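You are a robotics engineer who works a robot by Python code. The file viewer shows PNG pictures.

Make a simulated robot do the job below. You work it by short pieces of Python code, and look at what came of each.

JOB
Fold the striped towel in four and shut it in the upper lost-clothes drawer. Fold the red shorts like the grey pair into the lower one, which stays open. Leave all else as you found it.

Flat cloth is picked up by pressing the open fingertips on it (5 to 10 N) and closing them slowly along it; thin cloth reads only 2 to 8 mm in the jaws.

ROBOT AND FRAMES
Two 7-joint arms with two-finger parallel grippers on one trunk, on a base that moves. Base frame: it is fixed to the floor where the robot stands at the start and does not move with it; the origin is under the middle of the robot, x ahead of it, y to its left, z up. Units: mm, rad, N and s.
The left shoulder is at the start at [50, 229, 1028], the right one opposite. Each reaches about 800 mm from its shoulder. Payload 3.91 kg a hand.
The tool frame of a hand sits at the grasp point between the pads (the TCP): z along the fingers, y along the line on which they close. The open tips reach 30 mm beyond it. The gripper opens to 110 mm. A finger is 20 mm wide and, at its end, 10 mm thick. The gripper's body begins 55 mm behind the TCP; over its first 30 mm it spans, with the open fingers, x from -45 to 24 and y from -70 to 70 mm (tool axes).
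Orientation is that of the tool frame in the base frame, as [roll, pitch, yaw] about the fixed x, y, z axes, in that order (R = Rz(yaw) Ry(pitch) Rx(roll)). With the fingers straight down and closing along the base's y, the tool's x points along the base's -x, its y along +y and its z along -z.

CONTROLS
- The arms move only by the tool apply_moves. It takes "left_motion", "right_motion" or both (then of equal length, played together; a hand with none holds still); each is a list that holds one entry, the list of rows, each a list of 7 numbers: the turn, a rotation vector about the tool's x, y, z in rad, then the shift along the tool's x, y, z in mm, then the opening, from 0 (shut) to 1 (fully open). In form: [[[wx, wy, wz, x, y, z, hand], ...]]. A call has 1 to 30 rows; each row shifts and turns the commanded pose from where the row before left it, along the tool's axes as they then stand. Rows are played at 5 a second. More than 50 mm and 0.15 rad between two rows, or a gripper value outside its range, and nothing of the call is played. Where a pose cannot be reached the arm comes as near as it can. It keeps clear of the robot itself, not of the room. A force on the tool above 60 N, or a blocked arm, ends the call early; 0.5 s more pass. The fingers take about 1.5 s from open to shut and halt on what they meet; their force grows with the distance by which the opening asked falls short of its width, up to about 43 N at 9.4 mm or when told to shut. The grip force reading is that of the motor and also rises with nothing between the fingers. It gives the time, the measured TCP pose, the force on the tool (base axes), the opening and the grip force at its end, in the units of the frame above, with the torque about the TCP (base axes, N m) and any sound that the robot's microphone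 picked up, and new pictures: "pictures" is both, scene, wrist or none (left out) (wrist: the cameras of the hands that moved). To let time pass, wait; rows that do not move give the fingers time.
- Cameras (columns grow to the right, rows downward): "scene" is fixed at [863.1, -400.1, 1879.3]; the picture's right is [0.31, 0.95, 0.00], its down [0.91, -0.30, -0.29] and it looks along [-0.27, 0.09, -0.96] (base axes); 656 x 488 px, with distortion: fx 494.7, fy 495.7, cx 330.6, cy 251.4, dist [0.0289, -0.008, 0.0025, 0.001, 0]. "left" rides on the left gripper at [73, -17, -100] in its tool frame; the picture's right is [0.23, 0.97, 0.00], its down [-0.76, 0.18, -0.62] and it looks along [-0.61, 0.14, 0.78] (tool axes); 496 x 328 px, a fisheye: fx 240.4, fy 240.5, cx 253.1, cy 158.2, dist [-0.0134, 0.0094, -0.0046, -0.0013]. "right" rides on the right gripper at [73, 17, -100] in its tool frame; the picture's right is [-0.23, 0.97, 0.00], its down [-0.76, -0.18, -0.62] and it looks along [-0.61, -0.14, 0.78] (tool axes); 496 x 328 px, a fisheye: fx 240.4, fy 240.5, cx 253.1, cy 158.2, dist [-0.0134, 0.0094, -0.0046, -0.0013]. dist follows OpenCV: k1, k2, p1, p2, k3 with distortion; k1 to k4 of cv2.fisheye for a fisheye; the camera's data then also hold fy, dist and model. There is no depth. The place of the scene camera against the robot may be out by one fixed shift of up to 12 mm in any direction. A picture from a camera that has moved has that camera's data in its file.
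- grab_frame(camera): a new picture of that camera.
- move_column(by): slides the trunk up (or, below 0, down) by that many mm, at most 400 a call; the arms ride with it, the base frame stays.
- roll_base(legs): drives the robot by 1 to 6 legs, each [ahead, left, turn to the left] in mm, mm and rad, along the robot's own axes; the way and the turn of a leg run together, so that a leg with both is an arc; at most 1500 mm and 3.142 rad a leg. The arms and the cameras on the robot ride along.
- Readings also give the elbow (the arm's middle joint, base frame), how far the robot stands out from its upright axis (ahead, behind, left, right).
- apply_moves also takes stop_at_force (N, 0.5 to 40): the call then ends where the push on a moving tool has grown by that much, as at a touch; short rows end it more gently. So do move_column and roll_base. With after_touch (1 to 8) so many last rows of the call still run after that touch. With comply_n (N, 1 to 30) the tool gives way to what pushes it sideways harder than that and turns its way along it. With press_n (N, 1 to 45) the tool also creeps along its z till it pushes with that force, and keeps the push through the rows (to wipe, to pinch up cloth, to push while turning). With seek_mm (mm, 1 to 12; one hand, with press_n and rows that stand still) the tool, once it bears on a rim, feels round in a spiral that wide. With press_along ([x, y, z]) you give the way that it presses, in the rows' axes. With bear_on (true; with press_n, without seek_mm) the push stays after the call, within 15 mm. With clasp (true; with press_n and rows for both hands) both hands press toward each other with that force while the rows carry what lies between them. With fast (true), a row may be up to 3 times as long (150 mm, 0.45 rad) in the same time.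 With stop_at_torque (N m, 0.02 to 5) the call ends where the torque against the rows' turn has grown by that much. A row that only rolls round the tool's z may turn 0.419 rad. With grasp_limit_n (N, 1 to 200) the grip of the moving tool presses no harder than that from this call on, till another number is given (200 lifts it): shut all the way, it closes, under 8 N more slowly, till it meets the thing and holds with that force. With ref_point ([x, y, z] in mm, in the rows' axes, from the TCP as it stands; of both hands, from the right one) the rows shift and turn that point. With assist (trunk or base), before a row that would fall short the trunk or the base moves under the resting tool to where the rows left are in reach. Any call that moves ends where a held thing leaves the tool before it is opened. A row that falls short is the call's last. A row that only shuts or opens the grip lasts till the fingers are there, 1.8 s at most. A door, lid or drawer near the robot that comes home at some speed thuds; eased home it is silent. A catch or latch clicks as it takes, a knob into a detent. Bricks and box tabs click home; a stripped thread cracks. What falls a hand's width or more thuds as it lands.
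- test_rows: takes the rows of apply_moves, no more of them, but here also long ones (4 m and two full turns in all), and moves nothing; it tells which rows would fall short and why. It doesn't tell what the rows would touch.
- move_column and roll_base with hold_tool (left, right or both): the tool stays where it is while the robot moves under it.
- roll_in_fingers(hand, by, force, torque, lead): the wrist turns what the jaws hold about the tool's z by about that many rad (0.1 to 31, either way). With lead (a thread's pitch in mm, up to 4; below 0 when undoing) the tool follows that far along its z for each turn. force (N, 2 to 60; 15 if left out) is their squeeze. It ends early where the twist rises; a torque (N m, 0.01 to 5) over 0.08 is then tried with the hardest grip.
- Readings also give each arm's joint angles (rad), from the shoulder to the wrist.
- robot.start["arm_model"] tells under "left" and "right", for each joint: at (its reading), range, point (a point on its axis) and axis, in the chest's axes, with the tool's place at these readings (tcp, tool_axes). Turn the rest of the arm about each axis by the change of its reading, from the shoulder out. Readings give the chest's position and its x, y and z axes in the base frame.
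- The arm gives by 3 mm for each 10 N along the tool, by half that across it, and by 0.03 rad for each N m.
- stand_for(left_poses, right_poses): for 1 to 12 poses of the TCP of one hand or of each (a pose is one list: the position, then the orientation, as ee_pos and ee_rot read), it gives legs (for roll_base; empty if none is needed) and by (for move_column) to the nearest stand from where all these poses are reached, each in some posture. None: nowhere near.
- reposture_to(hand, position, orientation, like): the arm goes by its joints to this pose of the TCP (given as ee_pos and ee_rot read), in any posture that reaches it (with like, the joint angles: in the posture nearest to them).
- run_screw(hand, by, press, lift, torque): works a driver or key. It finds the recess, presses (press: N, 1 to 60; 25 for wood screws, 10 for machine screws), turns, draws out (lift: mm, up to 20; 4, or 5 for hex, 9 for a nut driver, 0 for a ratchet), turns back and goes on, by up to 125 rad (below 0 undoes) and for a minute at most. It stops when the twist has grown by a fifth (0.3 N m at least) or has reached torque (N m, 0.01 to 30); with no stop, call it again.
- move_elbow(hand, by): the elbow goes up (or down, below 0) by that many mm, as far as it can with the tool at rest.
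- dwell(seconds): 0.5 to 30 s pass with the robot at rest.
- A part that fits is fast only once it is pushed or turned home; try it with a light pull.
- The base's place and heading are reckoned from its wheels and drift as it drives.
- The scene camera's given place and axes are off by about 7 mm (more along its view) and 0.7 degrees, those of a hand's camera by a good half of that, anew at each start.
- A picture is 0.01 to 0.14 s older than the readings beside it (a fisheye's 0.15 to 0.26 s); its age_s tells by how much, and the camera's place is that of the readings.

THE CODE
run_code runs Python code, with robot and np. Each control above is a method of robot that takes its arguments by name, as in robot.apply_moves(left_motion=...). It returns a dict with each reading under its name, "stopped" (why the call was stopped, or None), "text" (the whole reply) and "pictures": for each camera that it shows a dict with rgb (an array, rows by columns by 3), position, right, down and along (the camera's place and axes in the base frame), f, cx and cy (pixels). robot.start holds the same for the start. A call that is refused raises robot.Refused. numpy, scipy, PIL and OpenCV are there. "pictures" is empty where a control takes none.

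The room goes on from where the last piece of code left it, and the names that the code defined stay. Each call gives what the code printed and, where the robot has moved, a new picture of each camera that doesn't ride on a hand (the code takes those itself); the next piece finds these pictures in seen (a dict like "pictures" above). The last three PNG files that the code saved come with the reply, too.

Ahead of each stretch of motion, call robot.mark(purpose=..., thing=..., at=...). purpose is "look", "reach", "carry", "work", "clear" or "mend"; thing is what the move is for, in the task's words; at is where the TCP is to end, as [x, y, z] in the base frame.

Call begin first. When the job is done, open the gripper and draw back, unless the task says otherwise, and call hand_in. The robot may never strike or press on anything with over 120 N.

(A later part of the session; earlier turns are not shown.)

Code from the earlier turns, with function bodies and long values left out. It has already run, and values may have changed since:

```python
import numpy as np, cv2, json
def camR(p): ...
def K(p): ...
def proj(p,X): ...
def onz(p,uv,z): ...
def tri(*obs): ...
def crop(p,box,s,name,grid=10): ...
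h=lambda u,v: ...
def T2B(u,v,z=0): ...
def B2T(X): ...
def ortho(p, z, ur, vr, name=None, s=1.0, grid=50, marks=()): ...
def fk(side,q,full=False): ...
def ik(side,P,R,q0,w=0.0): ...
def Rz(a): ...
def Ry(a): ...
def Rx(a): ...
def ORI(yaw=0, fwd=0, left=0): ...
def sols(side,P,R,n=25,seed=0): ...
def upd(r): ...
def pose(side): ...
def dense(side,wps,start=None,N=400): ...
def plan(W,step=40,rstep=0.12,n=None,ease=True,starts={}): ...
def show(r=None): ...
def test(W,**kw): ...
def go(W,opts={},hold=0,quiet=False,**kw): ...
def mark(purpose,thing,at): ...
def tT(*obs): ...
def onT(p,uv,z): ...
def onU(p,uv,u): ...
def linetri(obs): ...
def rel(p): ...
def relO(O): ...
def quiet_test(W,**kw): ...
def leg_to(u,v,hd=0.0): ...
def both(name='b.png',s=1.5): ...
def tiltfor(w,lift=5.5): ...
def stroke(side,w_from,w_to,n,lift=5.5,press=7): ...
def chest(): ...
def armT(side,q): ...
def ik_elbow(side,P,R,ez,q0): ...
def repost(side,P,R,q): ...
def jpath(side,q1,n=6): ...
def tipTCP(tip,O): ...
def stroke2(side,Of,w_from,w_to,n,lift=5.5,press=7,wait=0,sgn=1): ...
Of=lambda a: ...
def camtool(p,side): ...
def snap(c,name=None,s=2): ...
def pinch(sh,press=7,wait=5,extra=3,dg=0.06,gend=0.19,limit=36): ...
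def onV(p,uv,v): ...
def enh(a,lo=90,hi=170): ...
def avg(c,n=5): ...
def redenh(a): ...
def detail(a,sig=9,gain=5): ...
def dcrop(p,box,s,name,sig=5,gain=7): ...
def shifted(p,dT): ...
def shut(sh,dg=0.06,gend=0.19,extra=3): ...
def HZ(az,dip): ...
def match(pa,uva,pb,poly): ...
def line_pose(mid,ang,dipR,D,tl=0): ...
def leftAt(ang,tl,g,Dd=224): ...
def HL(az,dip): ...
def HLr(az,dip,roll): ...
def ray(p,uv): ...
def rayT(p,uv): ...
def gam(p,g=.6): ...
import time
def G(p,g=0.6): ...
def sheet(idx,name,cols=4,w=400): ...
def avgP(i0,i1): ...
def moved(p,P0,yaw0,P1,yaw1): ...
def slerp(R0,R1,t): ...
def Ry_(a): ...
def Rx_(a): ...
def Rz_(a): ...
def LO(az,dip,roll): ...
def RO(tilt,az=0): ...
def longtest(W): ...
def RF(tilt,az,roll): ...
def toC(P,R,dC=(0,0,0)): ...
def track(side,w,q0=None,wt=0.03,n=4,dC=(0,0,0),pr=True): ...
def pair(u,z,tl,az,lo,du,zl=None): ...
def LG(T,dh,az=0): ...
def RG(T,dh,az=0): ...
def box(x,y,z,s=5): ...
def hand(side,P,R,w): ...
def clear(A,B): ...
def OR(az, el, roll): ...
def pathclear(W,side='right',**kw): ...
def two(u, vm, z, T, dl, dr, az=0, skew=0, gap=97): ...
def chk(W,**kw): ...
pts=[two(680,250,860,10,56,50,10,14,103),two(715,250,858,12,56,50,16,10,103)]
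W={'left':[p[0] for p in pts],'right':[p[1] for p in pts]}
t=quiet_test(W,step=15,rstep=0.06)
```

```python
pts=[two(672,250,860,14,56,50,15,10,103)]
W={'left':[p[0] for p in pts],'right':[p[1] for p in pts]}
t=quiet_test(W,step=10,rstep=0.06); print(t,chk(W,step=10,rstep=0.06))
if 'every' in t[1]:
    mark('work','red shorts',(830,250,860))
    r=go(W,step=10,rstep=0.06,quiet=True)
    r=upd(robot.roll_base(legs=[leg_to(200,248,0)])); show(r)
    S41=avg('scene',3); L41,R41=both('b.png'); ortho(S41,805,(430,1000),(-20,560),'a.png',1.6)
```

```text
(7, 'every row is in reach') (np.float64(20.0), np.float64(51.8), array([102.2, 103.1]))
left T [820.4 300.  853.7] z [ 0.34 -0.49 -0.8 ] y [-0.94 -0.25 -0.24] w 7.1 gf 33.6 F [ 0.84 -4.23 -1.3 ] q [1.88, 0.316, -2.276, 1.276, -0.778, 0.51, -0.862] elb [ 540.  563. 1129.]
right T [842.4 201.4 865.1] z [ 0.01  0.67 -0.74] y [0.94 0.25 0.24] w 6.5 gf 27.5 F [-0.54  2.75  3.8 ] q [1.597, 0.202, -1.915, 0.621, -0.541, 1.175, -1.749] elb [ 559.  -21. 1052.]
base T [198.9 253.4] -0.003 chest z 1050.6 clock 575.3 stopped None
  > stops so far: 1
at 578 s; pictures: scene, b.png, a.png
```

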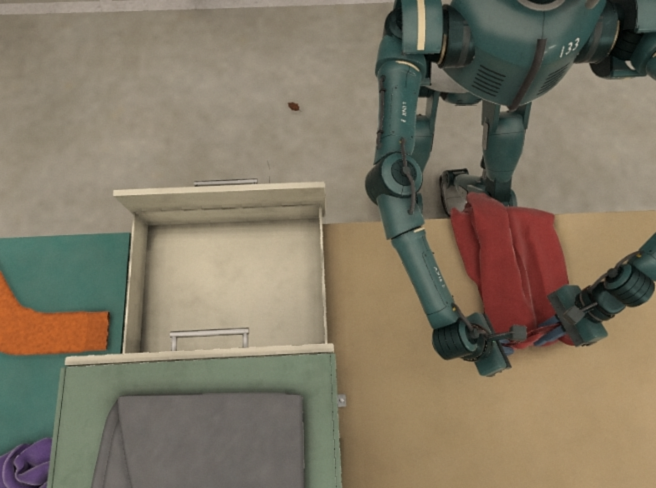

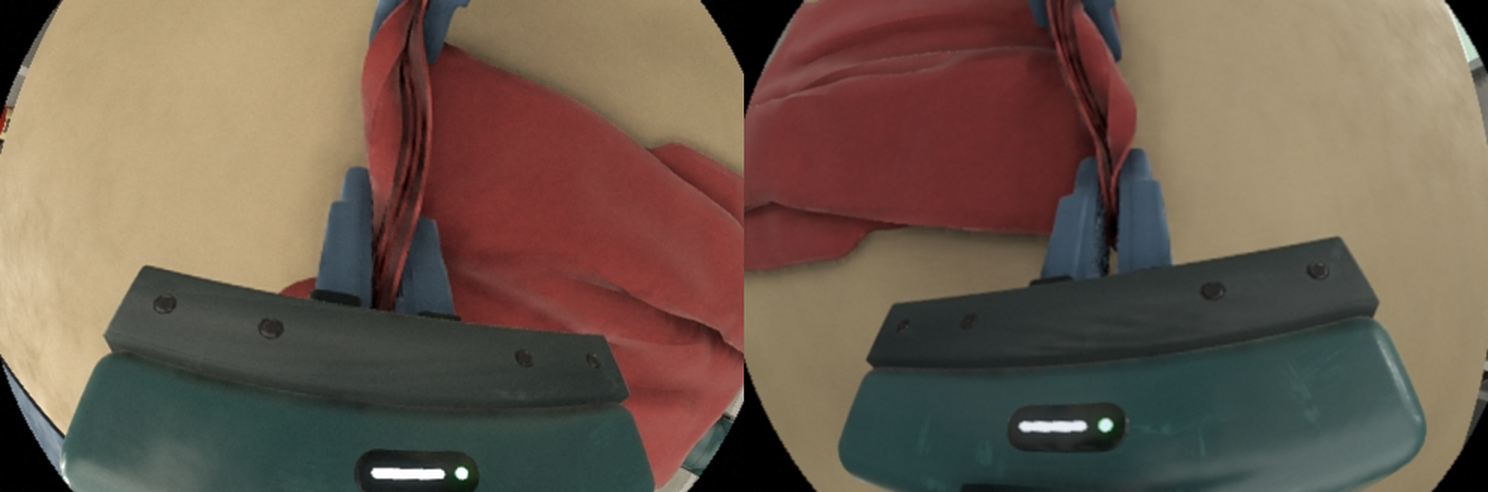

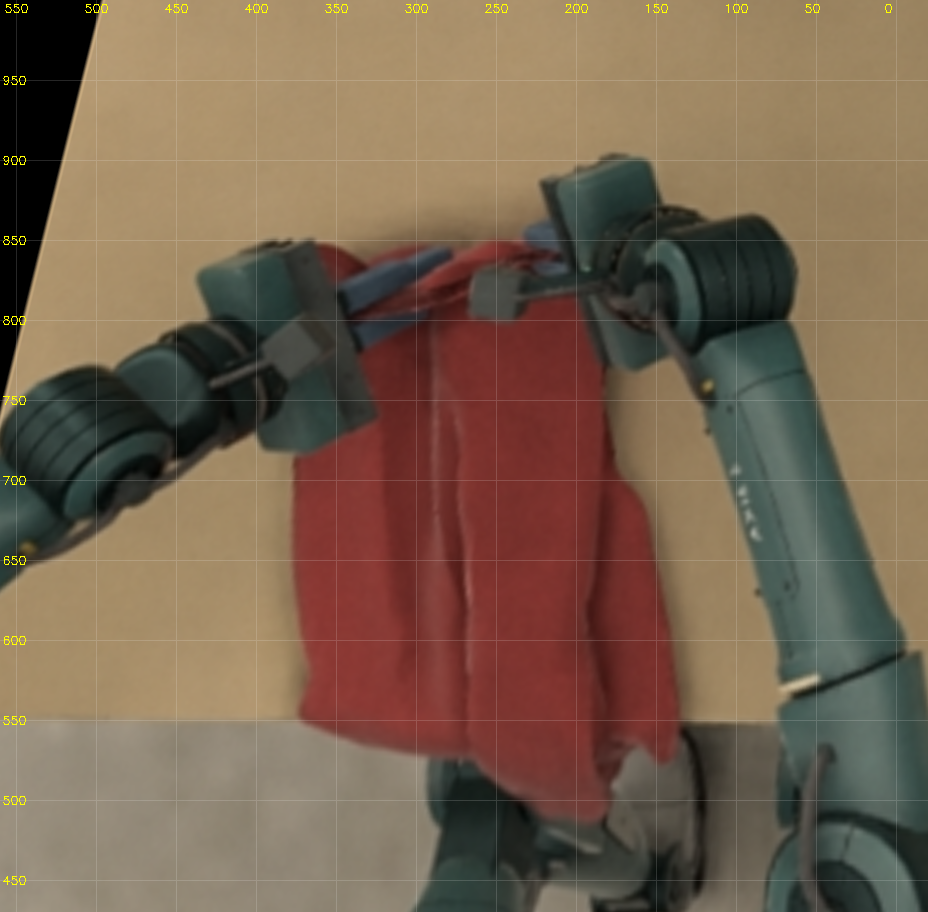

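```python
mark('mend','red shorts',(770,100,1335))
r=upd(robot.move_column(by=220))
pts=[two(800,190,1220,10,54,56,8,8,100),two(770,105,1335,8,50,66,0,4,97)]
W={'left':[p[0] for p in pts],'right':[p[1] for p in pts]}
t=quiet_test(W,step=30,rstep=0.08); print(t,chk(W,step=30,rstep=0.08))
if 'every' in t[1]:
    r=go(W,step=30,rstep=0.08,hold=2)
    P,R=pose('left')
    W={'left':[(P,R,.24),(P-40*R[:,2]+np.array([0,8,0]),R,.3),(P-85*R[:,2]+np.array([0,25,-10]),R,.3)]}
    print(quiet_test(W,step=22))
    S42=avg('scene',3); crop(G(S42,.7),(380,130,656,420),4,'a.png')
```

```text
(13, 'every row is in reach') (np.float64(293.1), np.float64(27.2), array([ 97., 101.]))
left T [ 768.8  151.8 1332.8] z [ 0.11 -0.64 -0.76] y [-0.99 -0.   -0.14] w 7.0 gf 32.4 F [ 0.96 -5.44 -6.2 ] q [2.1, 0.01, -1.894, 0.815, -0.539, 1.159, -0.92] elb [ 524.  465. 1421.]
right T [ 769.2   57.8 1339.8] z [ 0.13  0.42 -0.9 ] y [ 0.99 -0.    0.14] w 6.5 gf 27.4 F [-0.48  4.43  5.  ] q [2.264, 0.541, -2.07, 1.042, -0.682, 1.477, -1.169] elb [ 470. -121. 1438.]
base T [201.3 251.6] 0.001 chest z 1270.1 clock 585.1 stopped None
  > left joints allow a turn about the tool's z of: [2.094, -4.189]
  > right joints allow a turn about the tool's z of: [4.363, -1.92]
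  > stops so far: 1
(8, 'every row is in reach')
at 587 s; pictures: scene, a.png
```

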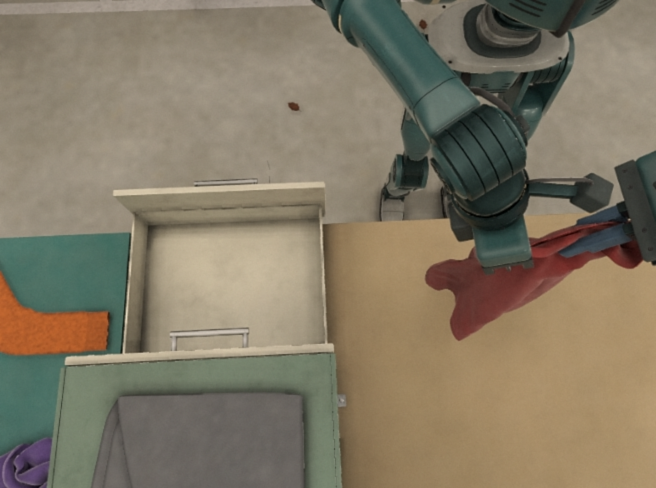

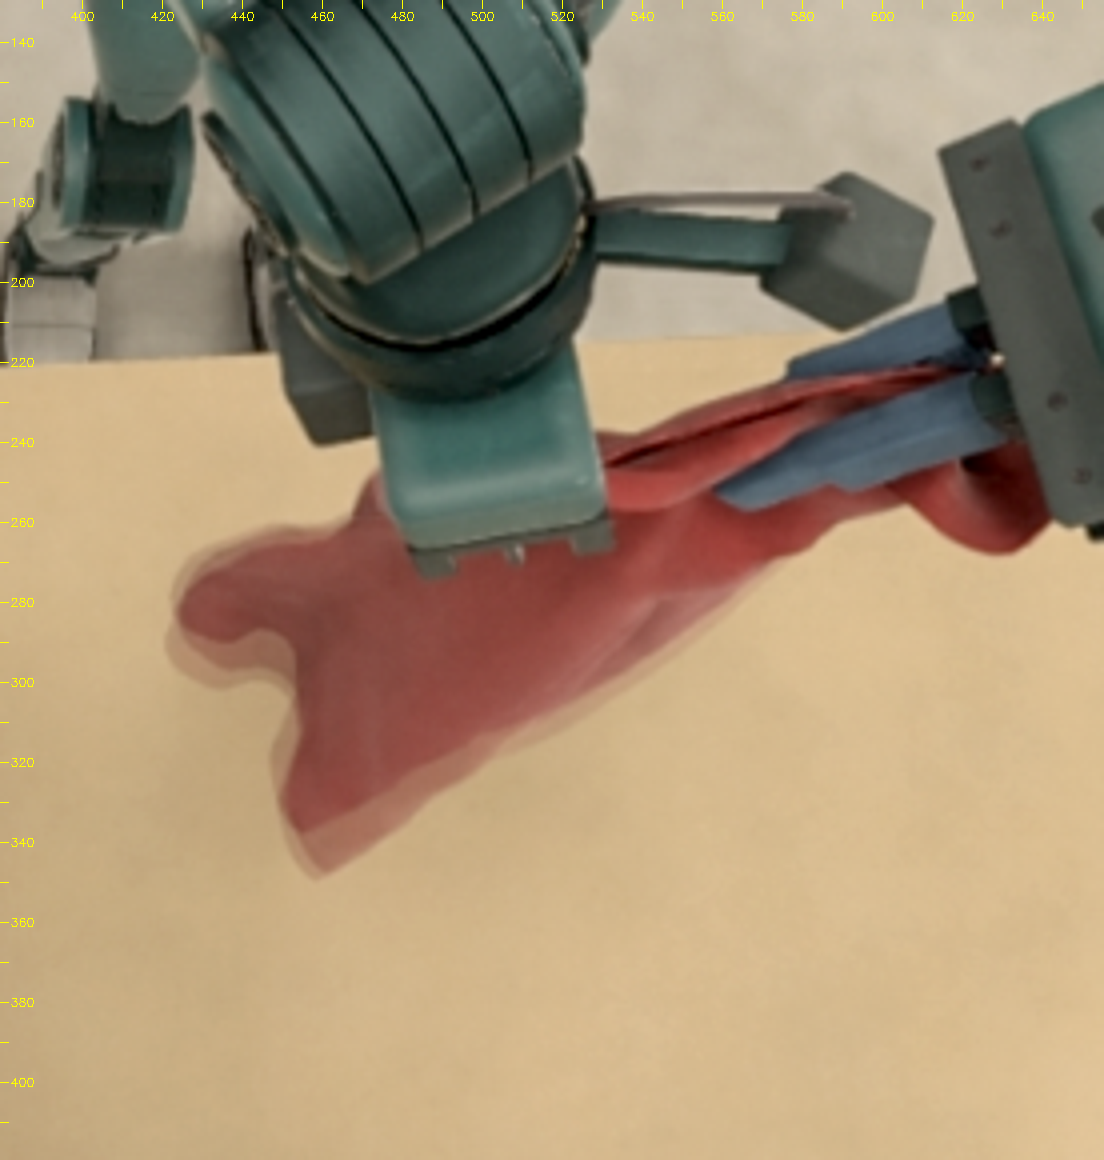

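```python
P,R=pose('left'); PRn,RRn=pose('right')
W={'left':[(P,R,.24),(P-40*R[:,2]+np.array([0,8,0]),R,.3),(P-85*R[:,2]+np.array([0,30,-15]),R,.3),(np.array([760,290,1300.]),HL(0,30),.28),(np.array([765,260,1235.]),HL(0,18),.28)],
   'right':[(PRn,RRn,0),(PRn,RRn,0),(PRn,RRn,0),(PRn+np.array([0,0,5]),RG(3,80),0),(PRn+np.array([0,0,10]),RG(0,90),0)]}
t=quiet_test(W,step=26,rstep=0.1); print(t)
if 'every' in t[1]:
    mark('mend','red shorts',(765,260,1235))
    r=go(W,step=26,rstep=0.1,hold=5)
    S43=avg('scene',3); L43=avg('left',3); R43=avg('right',3); crop(G(S43,.7),(380,130,656,420),4,'a.png'); crop(G(L43,.6),(100,0,420,220),3,'b.png',grid=20); crop(G(R43,.6),(100,0,420,220),3,'c.png',grid=20)
```

```text
(15, 'every row is in reach')
left T [ 765.1  262.4 1236.4] z [ 0.   -0.95 -0.31] y [-1. -0. -0.] w 31.9 gf 0.1 F [ 0.04 -0.92  0.2 ] q [1.672, 0.548, -1.656, 1.272, -0.312, 0.888, -1.314] elb [ 526.  626. 1295.]
right T [ 769.6   56.7 1347.4] z [-0.01 -0.01 -1.  ] y [ 1.    0.   -0.01] w 6.4 gf 28.2 F [-0.26 -0.18 -2.1 ] q [2.253, 0.234, -2.187, 0.728, -0.84, 1.82, -1.201] elb [ 497.  -33. 1453.]
base T [201.3 251.6] 0.001 chest z 1269.2 clock 593.9 stopped None
  > left joints allow a turn about the tool's z of: [1.92, -4.887]
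  > right joints allow a turn about the tool's z of: [4.189, -1.745]
  > stops so far: 1
at 598 s; pictures: scene, a.png, b.png, c.png
```

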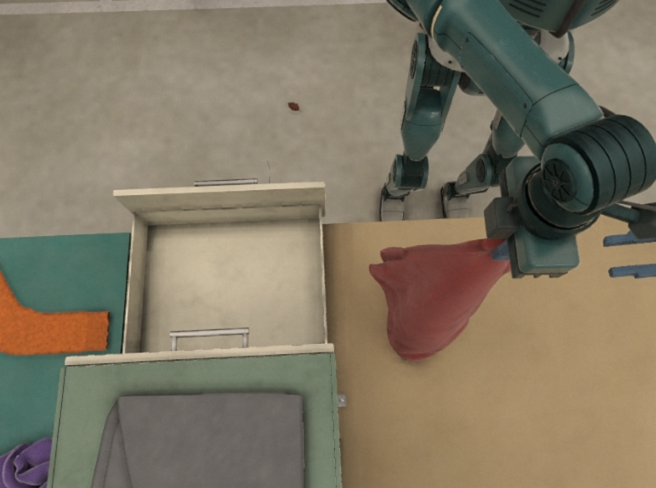

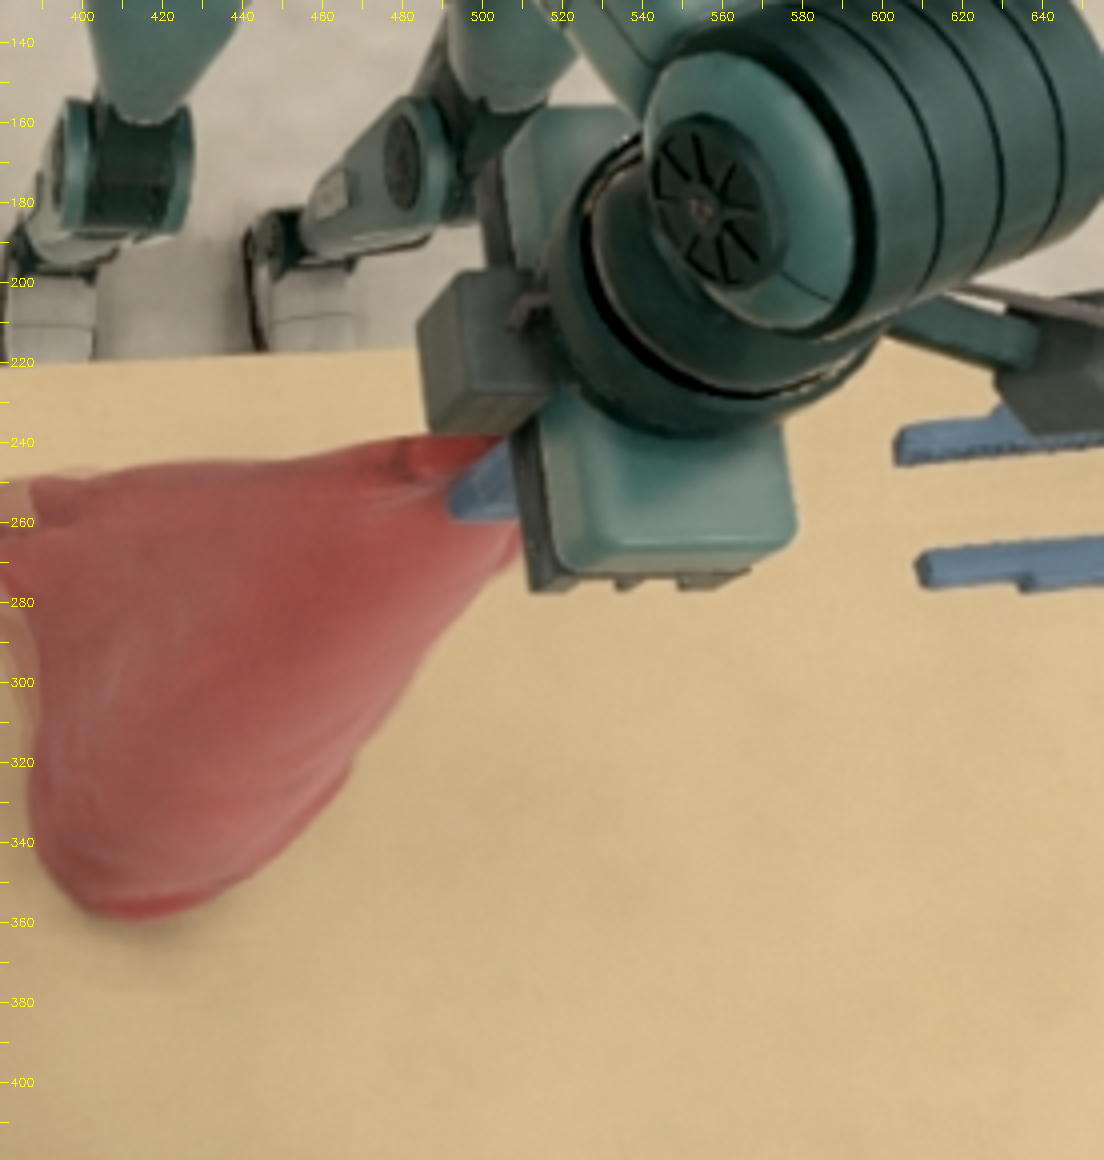

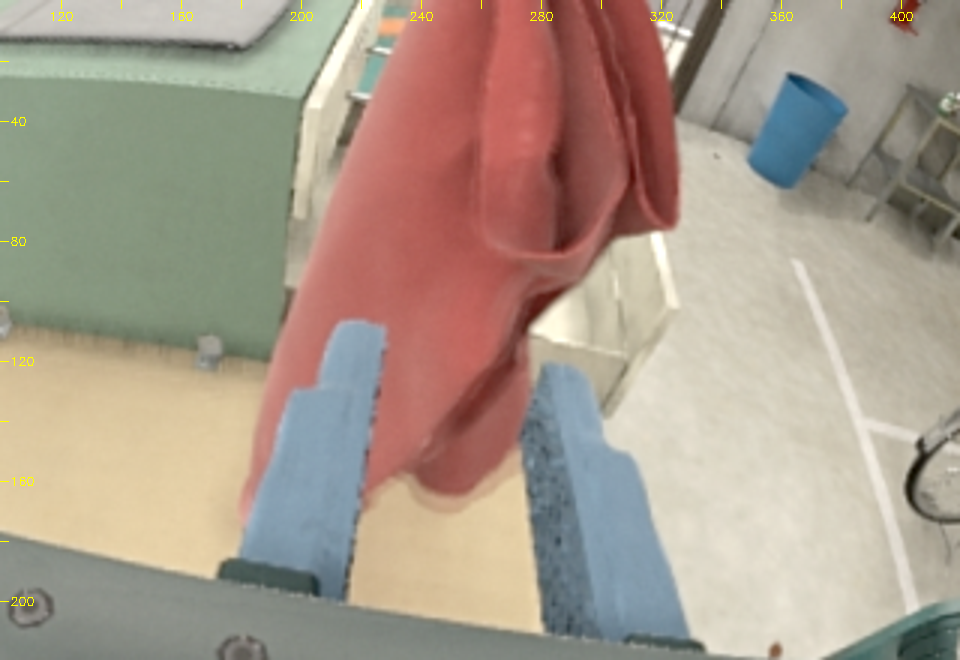

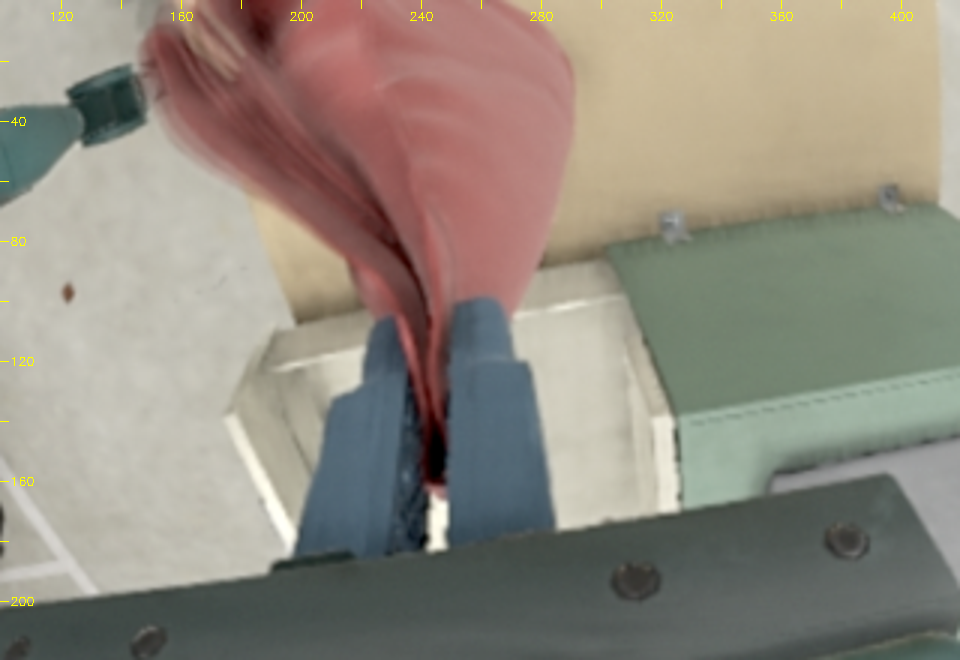

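```python
time.sleep(1.5)
L44=avg('left',3); R44=avg('right',3)
crop(G(L44,.8),(240,0,350,110),9,'b.png'); crop(G(R44,.8),(130,0,270,110),8,'c.png')
print(np.round(B2T(L44['position'])),np.round(B2T(R44['position'])))
```

```text
[ 782.  331. 1340.] [ 789.  128. 1451.]
at 599 s; pictures: b.png, c.png
```

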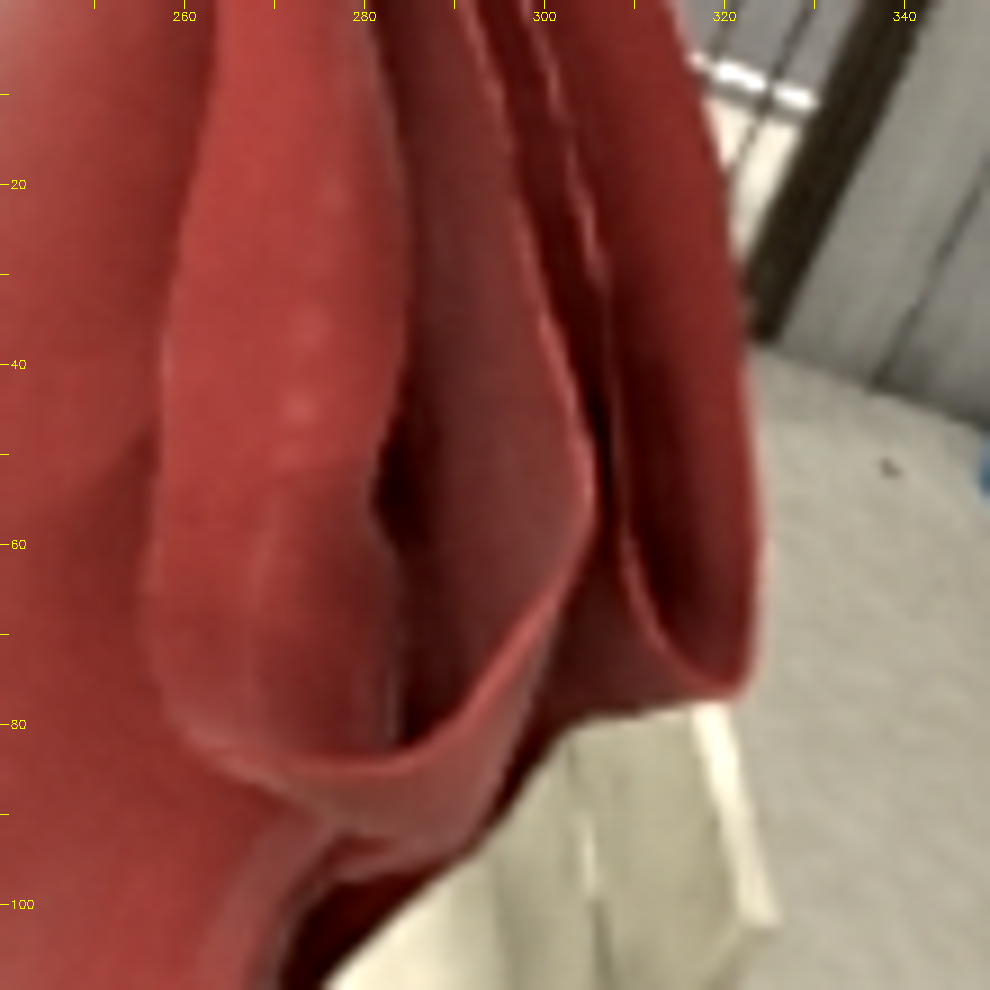

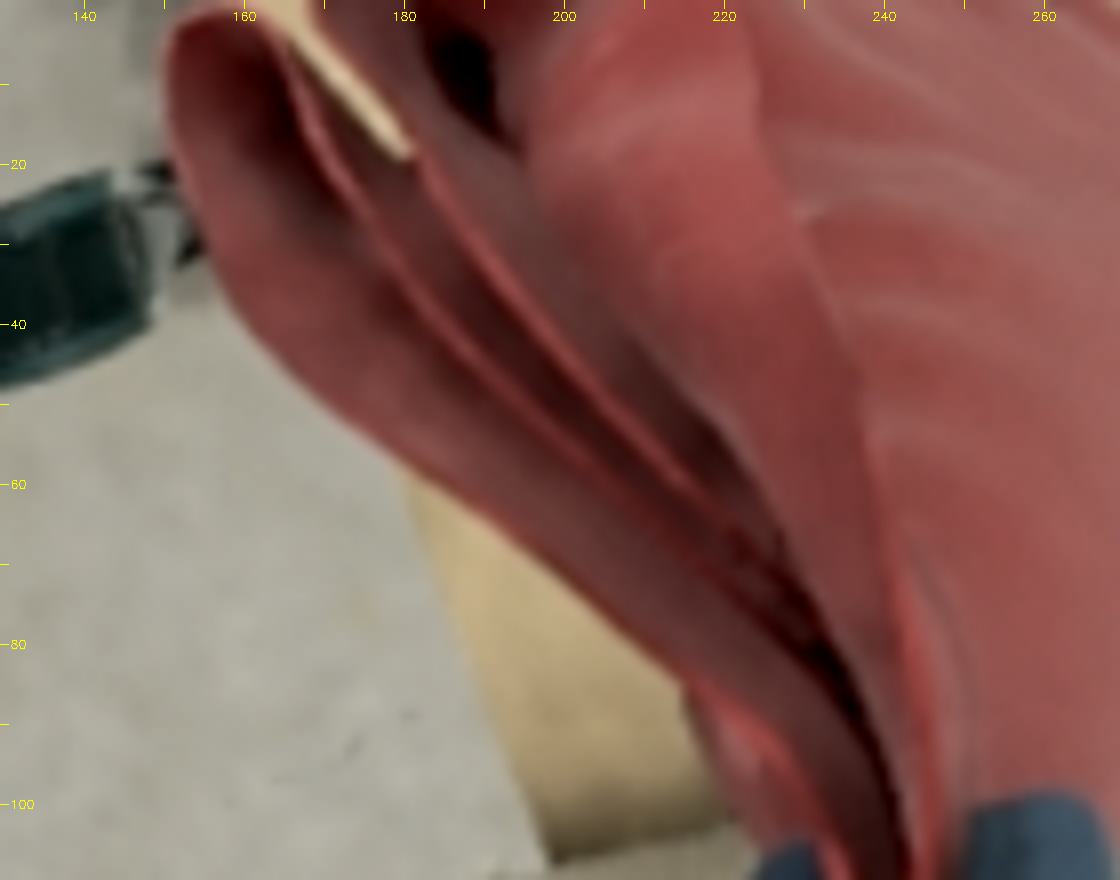

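```python
print('N',tT((L44,(320,76)),(R44,(156,1))))
print('N outer edge',match(L44,(323,45),R44,[(151,10),(154,25),(160,40),(180,58),(215,85)]))
print('N inner edge',match(L44,(308,45),R44,[(163,3),(168,15),(180,36),(204,58)]))
print('F inner edge',match(L44,(305,54),R44,[(160,-10),(168,2),(182,20),(198,42),(215,60)]))
print('F inner edge',match(L44,(298,25),R44,[(160,-10),(168,2),(182,20),(198,42),(215,60)]))
print('F outer edge',match(L44,(257,60),R44,[(220,-15),(222,0),(225,15),(236,40),(241,70)]))
print('F outer edge',match(L44,(259,25),R44,[(220,-15),(222,0),(225,15),(236,40),(241,70)]))
print('F base',match(L44,(282,52),R44,[(200,5),(196,18),(205,35),(221,53)]))
o,d_=rayT(L44,(278,85)); print([np.round(o+(v-o[1])/d_[1]*d_) for v in (110,120,130,140)])
o,d_=rayT(L44,(302,80)); print([np.round(o+(v-o[1])/d_[1]*d_) for v in (70,80,90,100)])
```

```text
N (array([ 704.5,  150.1, 1225.3]), [2.2, 2.2])
N outer edge (array([ 701.2,  105.9, 1236. ]), [0.1, 0.1], (np.float64(165.8), np.float64(45.2)))
N inner edge (array([ 716.6,  107.5, 1231.3]), [0.1, 0.1], (np.float64(181.6), np.float64(37.4)))
F inner edge (array([ 720.9,  125.3, 1229.2]), [0.0, 0.0], (np.float64(180.7), np.float64(18.4)))
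F inner edge (array([ 733.4,  105.6, 1249.3]), [0.0, 0.0], (np.float64(194.7), np.float64(37.5)))
F outer edge (array([ 759.4,   83. , 1181.4]), [1.0, 1.0], (np.float64(235.7), np.float64(39.4)))
F outer edge (array([ 766.8,   91.5, 1232.2]), [2.6, 2.6], (np.float64(235.7), np.float64(39.4)))
F base (array([ 736.4,   90.3, 1204.8]), [0.0, 0.0], (np.float64(211.6), np.float64(42.4)))
[array([ 731.,  110., 1171.]), array([ 734.,  120., 1179.]), array([ 736.,  130., 1187.]), array([ 738.,  140., 1194.])]
[array([ 694.,   70., 1159.]), array([ 697.,   80., 1166.]), array([ 701.,   90., 1173.]), array([ 704.,  100., 1180.])]
at 599 s; pictures: none, as the robot has not moved
```

```python
Rg=HL(18,40); Pg=np.array([728,142,1224.]); Ps=Pg-78*Rg[:,2]
W={'left':[(Ps,Rg,.75)]}
t=quiet_test(W,step=20,rstep=0.1); print(t,Ps,clear(hand('left',Pg,Rg,80),hand('right',*pose('right'),6)))
mark('reach','red shorts',Pg)
r=go(W,step=20,rstep=0.1,hold=3)
L45=avg('left',3); R45=avg('right',3)
crop(G(L45,.8),(170,0,350,150),6,'b.png'); crop(G(R45,.8),(90,0,270,110),6,'c.png')
```

```text
(7, 'every row is in reach') [ 709.54  198.83 1274.14] [(65.5, 'cam', 'cam'), (81.6, 'cam', 'body'), (82.6, 'cam', 'f-')]
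left T [ 710.2  198.8 1274.9] z [ 0.24 -0.73 -0.64] y [-0.95 -0.31  0.  ] w 82.0 gf 0.1 F [-0.18 -0.88 -0.1 ] q [2.264, 0.356, -2.117, 1.593, -0.48, 0.532, -0.562] elb [ 487.  574. 1451.]
right T [ 769.7   56.7 1347.3] z [-0.01 -0.01 -1.  ] y [ 1.    0.   -0.01] w 6.4 gf 27.6 F [-0.11 -0.34 -2.  ] q [2.253, 0.236, -2.187, 0.73, -0.84, 1.819, -1.201] elb [ 497.  -33. 1453.]
base T [201.3 251.6] 0.001 chest z 1269.4 clock 601.1 stopped None
  > left joints allow a turn about the tool's z of: [2.793, -4.363]
  > stops so far: 1
at 601 s; pictures: scene, b.png, c.png
```

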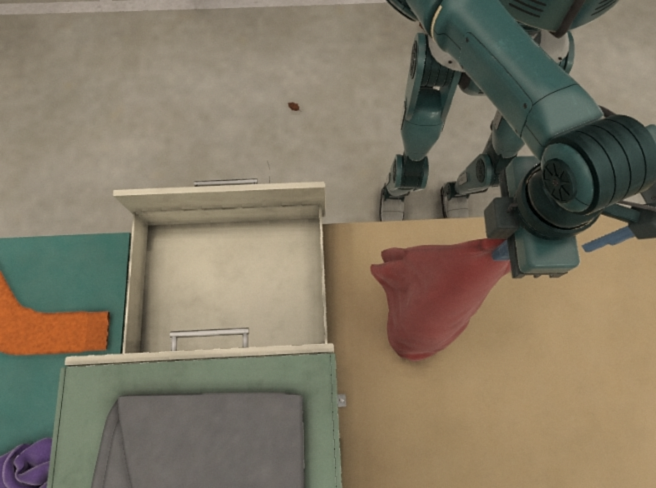

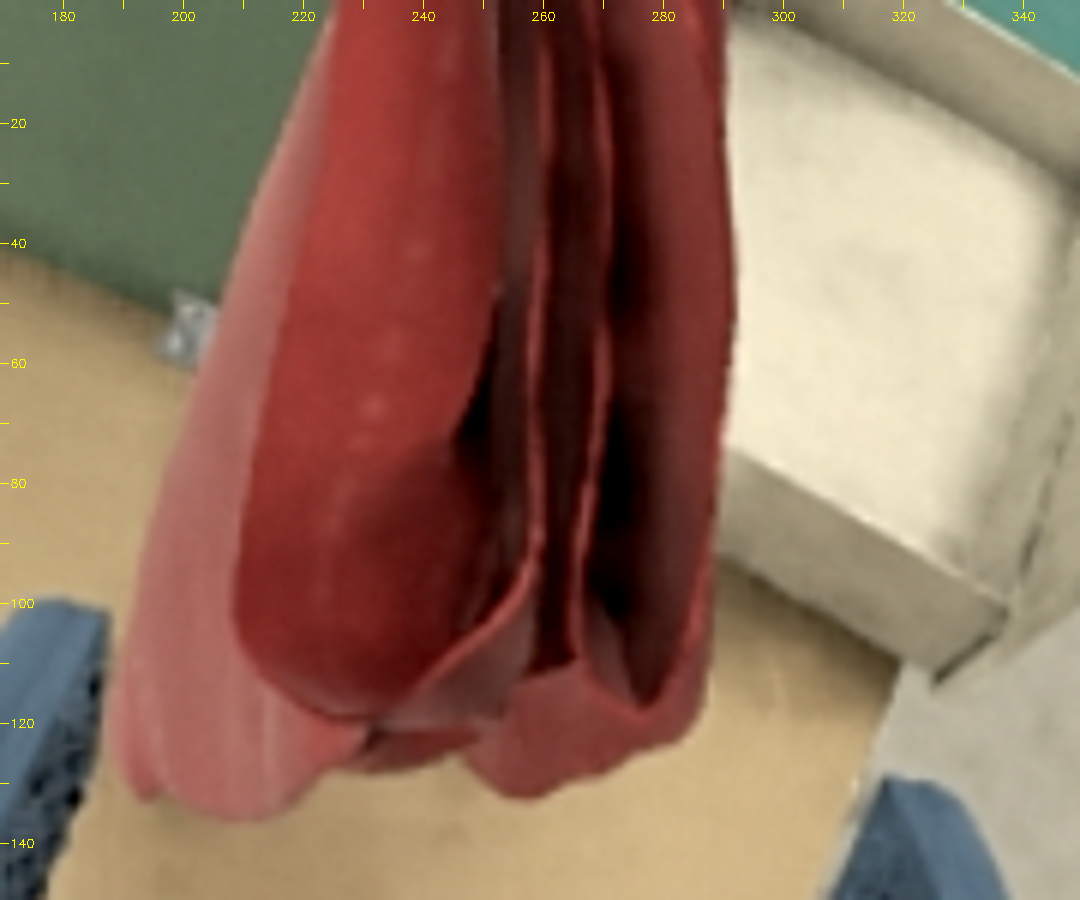

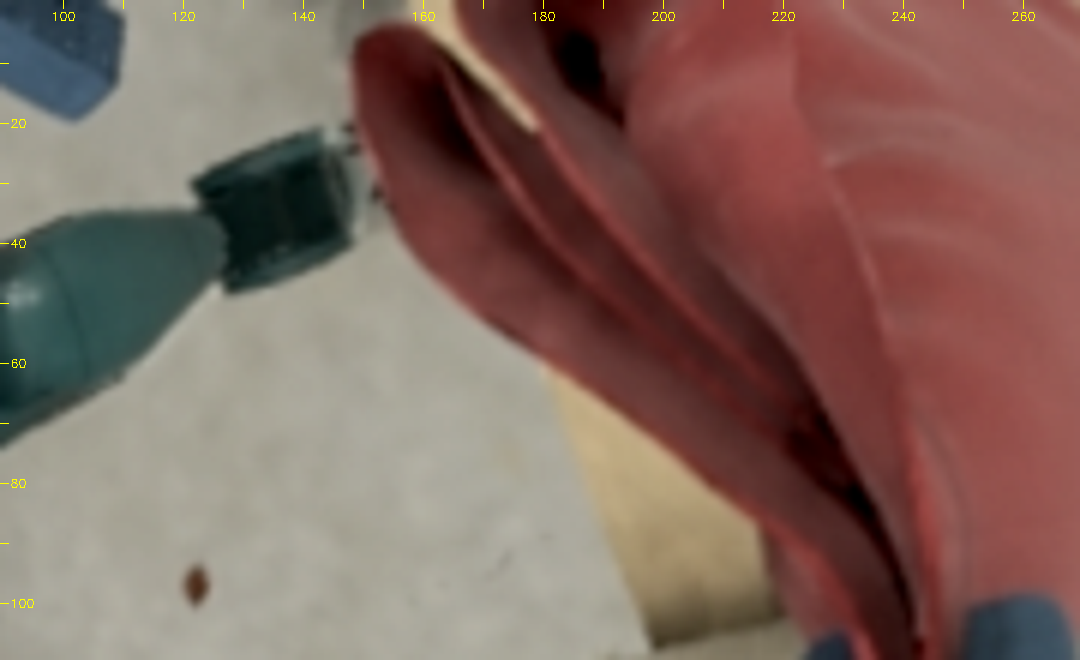

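```python
print('N',tT((L44,(319,76)),(L45,(276,117))),tT((R45,(155,5)),(L45,(276,117))))
print('F bottom',match(L45,(229,119),L44,[(257,70),(262,82),(275,85),(288,82),(305,55)]))
print('F kink',tT((L44,(305,55)),(L45,(258,93))))
print('F outer',match(L45,(209,100),L44,[(259,30),(256,65),(262,82)]))
print('F outer',match(L45,(215,55),L44,[(264,0),(259,30),(256,65),(262,82)]))
print('F stitch',tT((L44,(273,45)),(L45,(232,67))))
print('F base',tT((L44,(281,52)),(L45,(245,73))))
print('N outer',match(L45,(290,80),L44,[(316,5),(322,35),(324,60),(321,75)]))
print('N side end',match(L45,(258,111),L44,[(315,77),(302,80),(292,93)]))
```

```text
N (array([ 704.4,  144.3, 1220.3]), [0.8, 0.8]) (array([ 702.8,  147.6, 1228.6]), [1.8, 1.8])
F bottom (array([ 736.3,  164.3, 1218.2]), [0.4, 0.4], (np.float64(287.7), np.float64(82.1)))
F kink (array([ 725.3,  142.1, 1237.1]), [0.2, 0.2])
F outer (array([ 759.6,  154.7, 1209.9]), [0.0, 0.0], (np.float64(260.2), np.float64(76.9)))
F outer (array([ 769.3,  130. , 1238.8]), [0.1, 0.1], (np.float64(258.6), np.float64(35.1)))
F stitch (array([ 753.9,  128.8, 1231.5]), [0.0, 0.0])
F base (array([ 743.5,  123.2, 1223. ]), [0.0, 0.0])
N outer (array([ 708.8,  124. , 1246.1]), [0.0, 0.0], (np.float64(322.7), np.float64(43.2)))
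N side end (array([ 718.6,  143. , 1210. ]), [0.2, 0.2], (np.float64(302.2), np.float64(80.0)))
at 601 s; pictures: none, as the robot has not moved
```

```python
Pf=np.array([731,141,1231.]); Pd=Pf+12*Rg[:,2]-2*Rg[:,1]
W={'left':[(Pd-45*Rg[:,2],Rg,.8),(Pd,Rg,.8)]}
t=quiet_test(W,step=16); print(t)
mark('reach','red shorts',Pf)
r=go(W,step=16,hold=1,quiet=True)
L46=avg('left',2); crop(G(L46,.8),(130,0,380,210),4,'a.png')
print(pose('left')[0])
```

```text
(8, 'every row is in reach')
[ 735.9   132.46 1223.5 ]
at 603 s; pictures: scene, a.png
```

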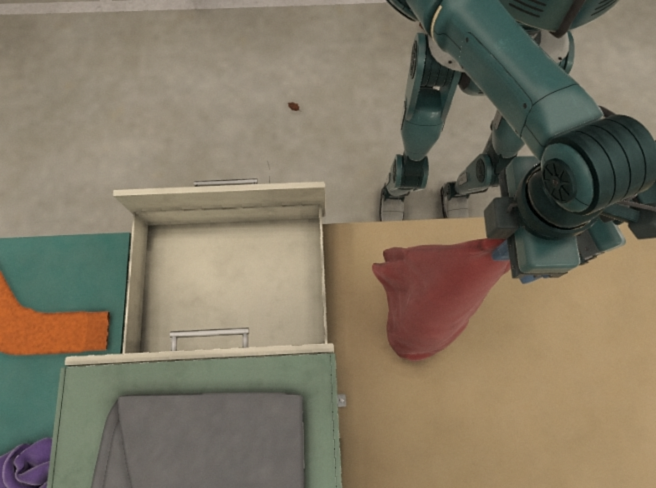

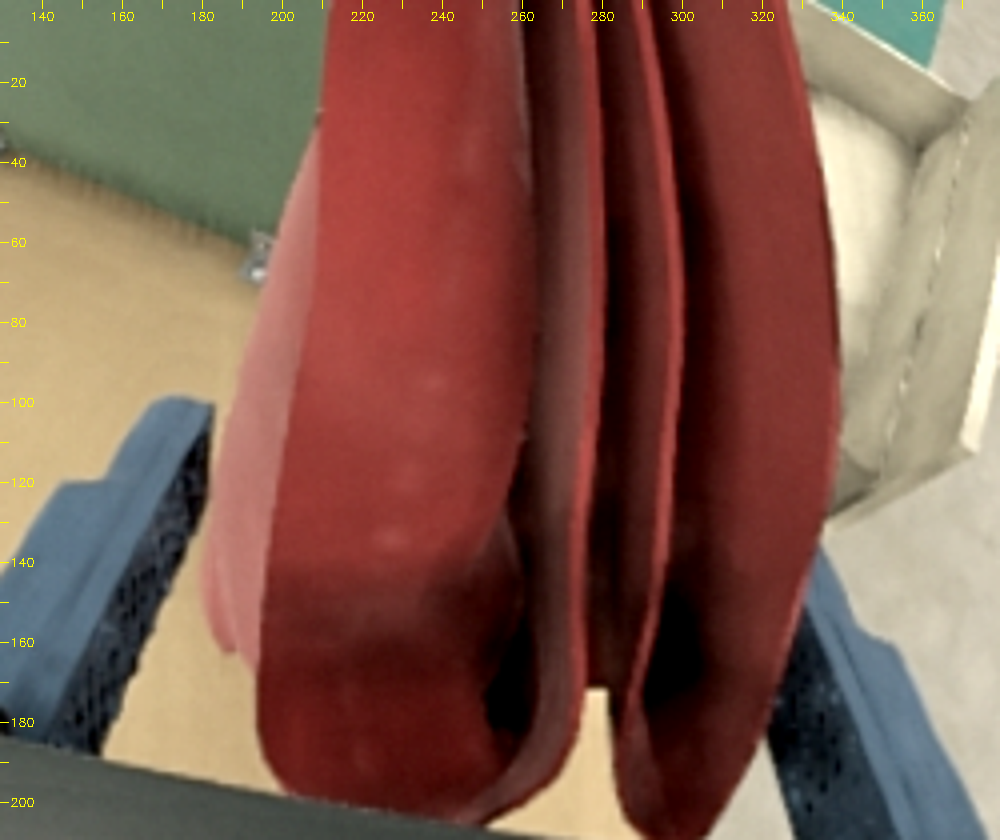

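```python
r=shut({'left':-12*Rg[:,2]-3*Rg[:,0]},dg=0.08)
L47=avg('left',2); R47=avg('right',2); crop(G(L47,.8),(130,0,380,210),4,'a.png'); crop(G(R47,.8),(90,0,300,170),5,'c.png')
```

```text
left T [ 732.5  143.9 1228.3] z [ 0.24 -0.73 -0.64] y [-0.95 -0.31 -0.  ] w 6.0 gf 35.3 F [-0.12 -1.07  0.3 ] q [2.129, 0.182, -2.112, 1.442, -0.51, 0.459, -0.555] elb [ 519.  520. 1424.]
right T [ 769.5   56.7 1347.3] z [-0.01 -0.01 -1.  ] y [ 1.    0.   -0.01] w 6.4 gf 27.9 F [-0.26 -0.18 -2.2 ] q [2.253, 0.236, -2.187, 0.73, -0.84, 1.819, -1.201] elb [ 497.  -33. 1453.]
base T [201.3 251.6] 0.001 chest z 1269.4 clock 605.8 stopped None
  > left joints allow a turn about the tool's z of: [2.793, -4.363]
  > stops so far: 1
at 607 s; pictures: scene, a.png, c.png
```

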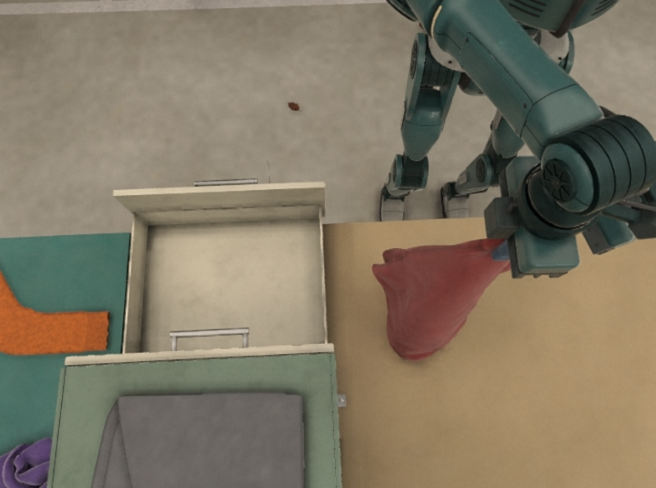

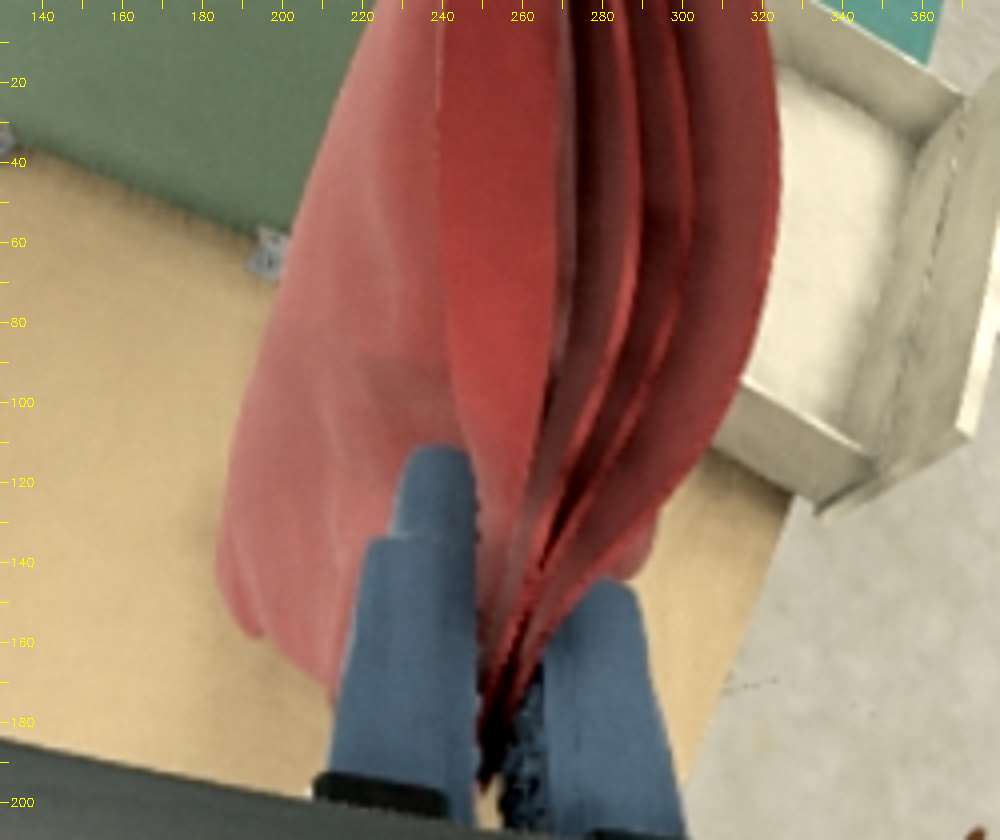

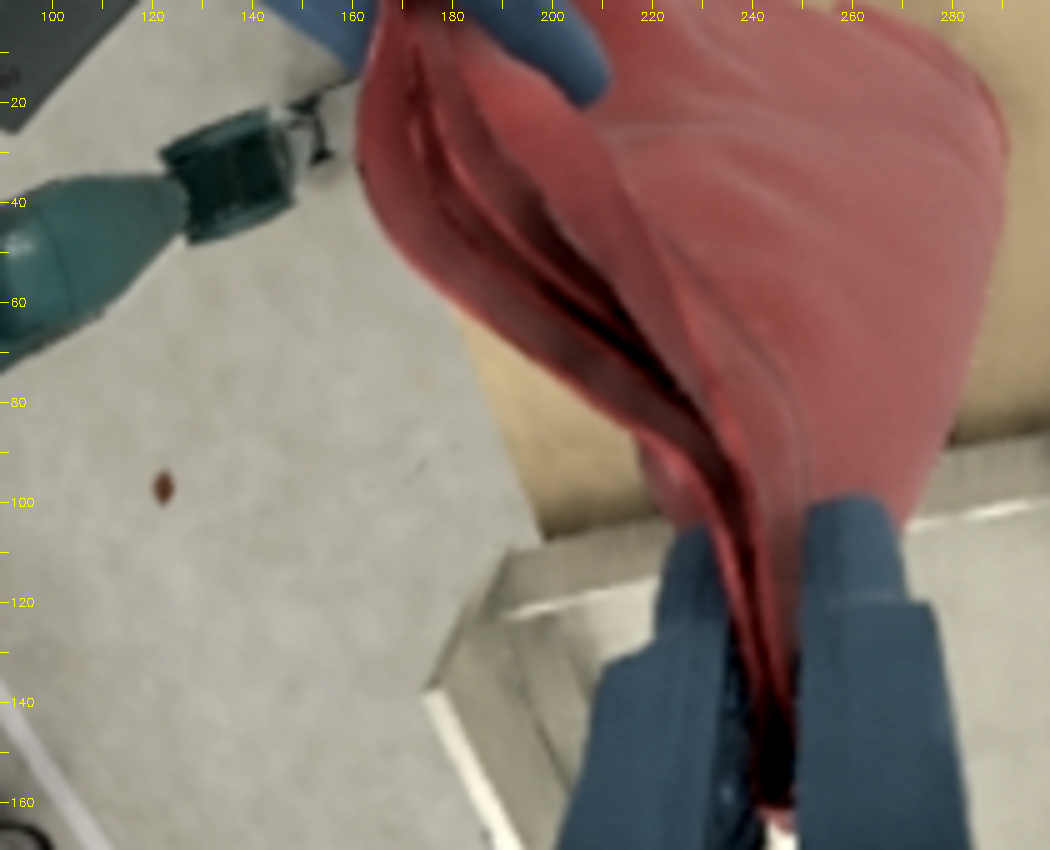

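```python
PLn,RLn=pose('left'); PRn,RRn=pose('right')
fin=two(700,120,1335,0,82,46,0,14,151)
m0=(PLn+PRn)/2; m1=(fin[0][0]+fin[1][0])/2; e0=(PLn-PRn)/np.linalg.norm(PLn-PRn); e1=(fin[0][0]-fin[1][0])/151
W={'left':[],'right':[]}
for t in (.33,.66,1):
    ang=np.arccos(e0@e1); e=(np.sin((1-t)*ang)*e0+np.sin(t*ang)*e1)/np.sin(ang); m=m0+(m1-m0)*t; hd=74.5 if t<1 else 75.5
    W['left'].append((m+hd*e,slerp(RLn,fin[0][1],t),0)); W['right'].append((m-hd*e,slerp(RRn,fin[1][1],t),0))
t=quiet_test(W,step=18,rstep=0.08); print(t,chk(W,step=18,rstep=0.08))
if 'every' in t[1]:
    mark('work','red shorts',(700,120,1335))
    r=go(W,step=18,rstep=0.08,hold=6)
    S48=avg('scene',3); L48,R48=both('b.png'); crop(G(S48,.7),(380,100,656,390),4,'a.png')
```

```text
(13, 'every row is in reach') (np.float64(409.5), np.float64(59.4), array([148.8, 152.1]))
left T [ 699.8  194.8 1327.8] z [-0.   -0.14 -0.99] y [-1. -0.  0.] w 6.0 gf 34.6 F [-0.01 -0.73 -2.1 ] q [2.32, -0.126, -2.135, 0.848, -0.517, 1.567, -0.766] elb [ 483.  425. 1470.]
right T [ 699.8   44.8 1342.8] z [ 0.    0.69 -0.72] y [ 1. -0.  0.] w 6.4 gf 27.2 F [ 1.   -0.25  0.8 ] q [2.262, 0.836, -1.984, 1.325, -0.482, 1.44, -1.094] elb [ 429. -195. 1405.]
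base T [201.3 251.6] 0.001 chest z 1270.2 clock 610.4 stopped None
  > left joints allow a turn about the tool's z of: [2.443, -3.84]
  > right joints allow a turn about the tool's z of: [4.363, -2.094]
  > stops so far: 1
at 612 s; pictures: scene, b.png, a.png
```

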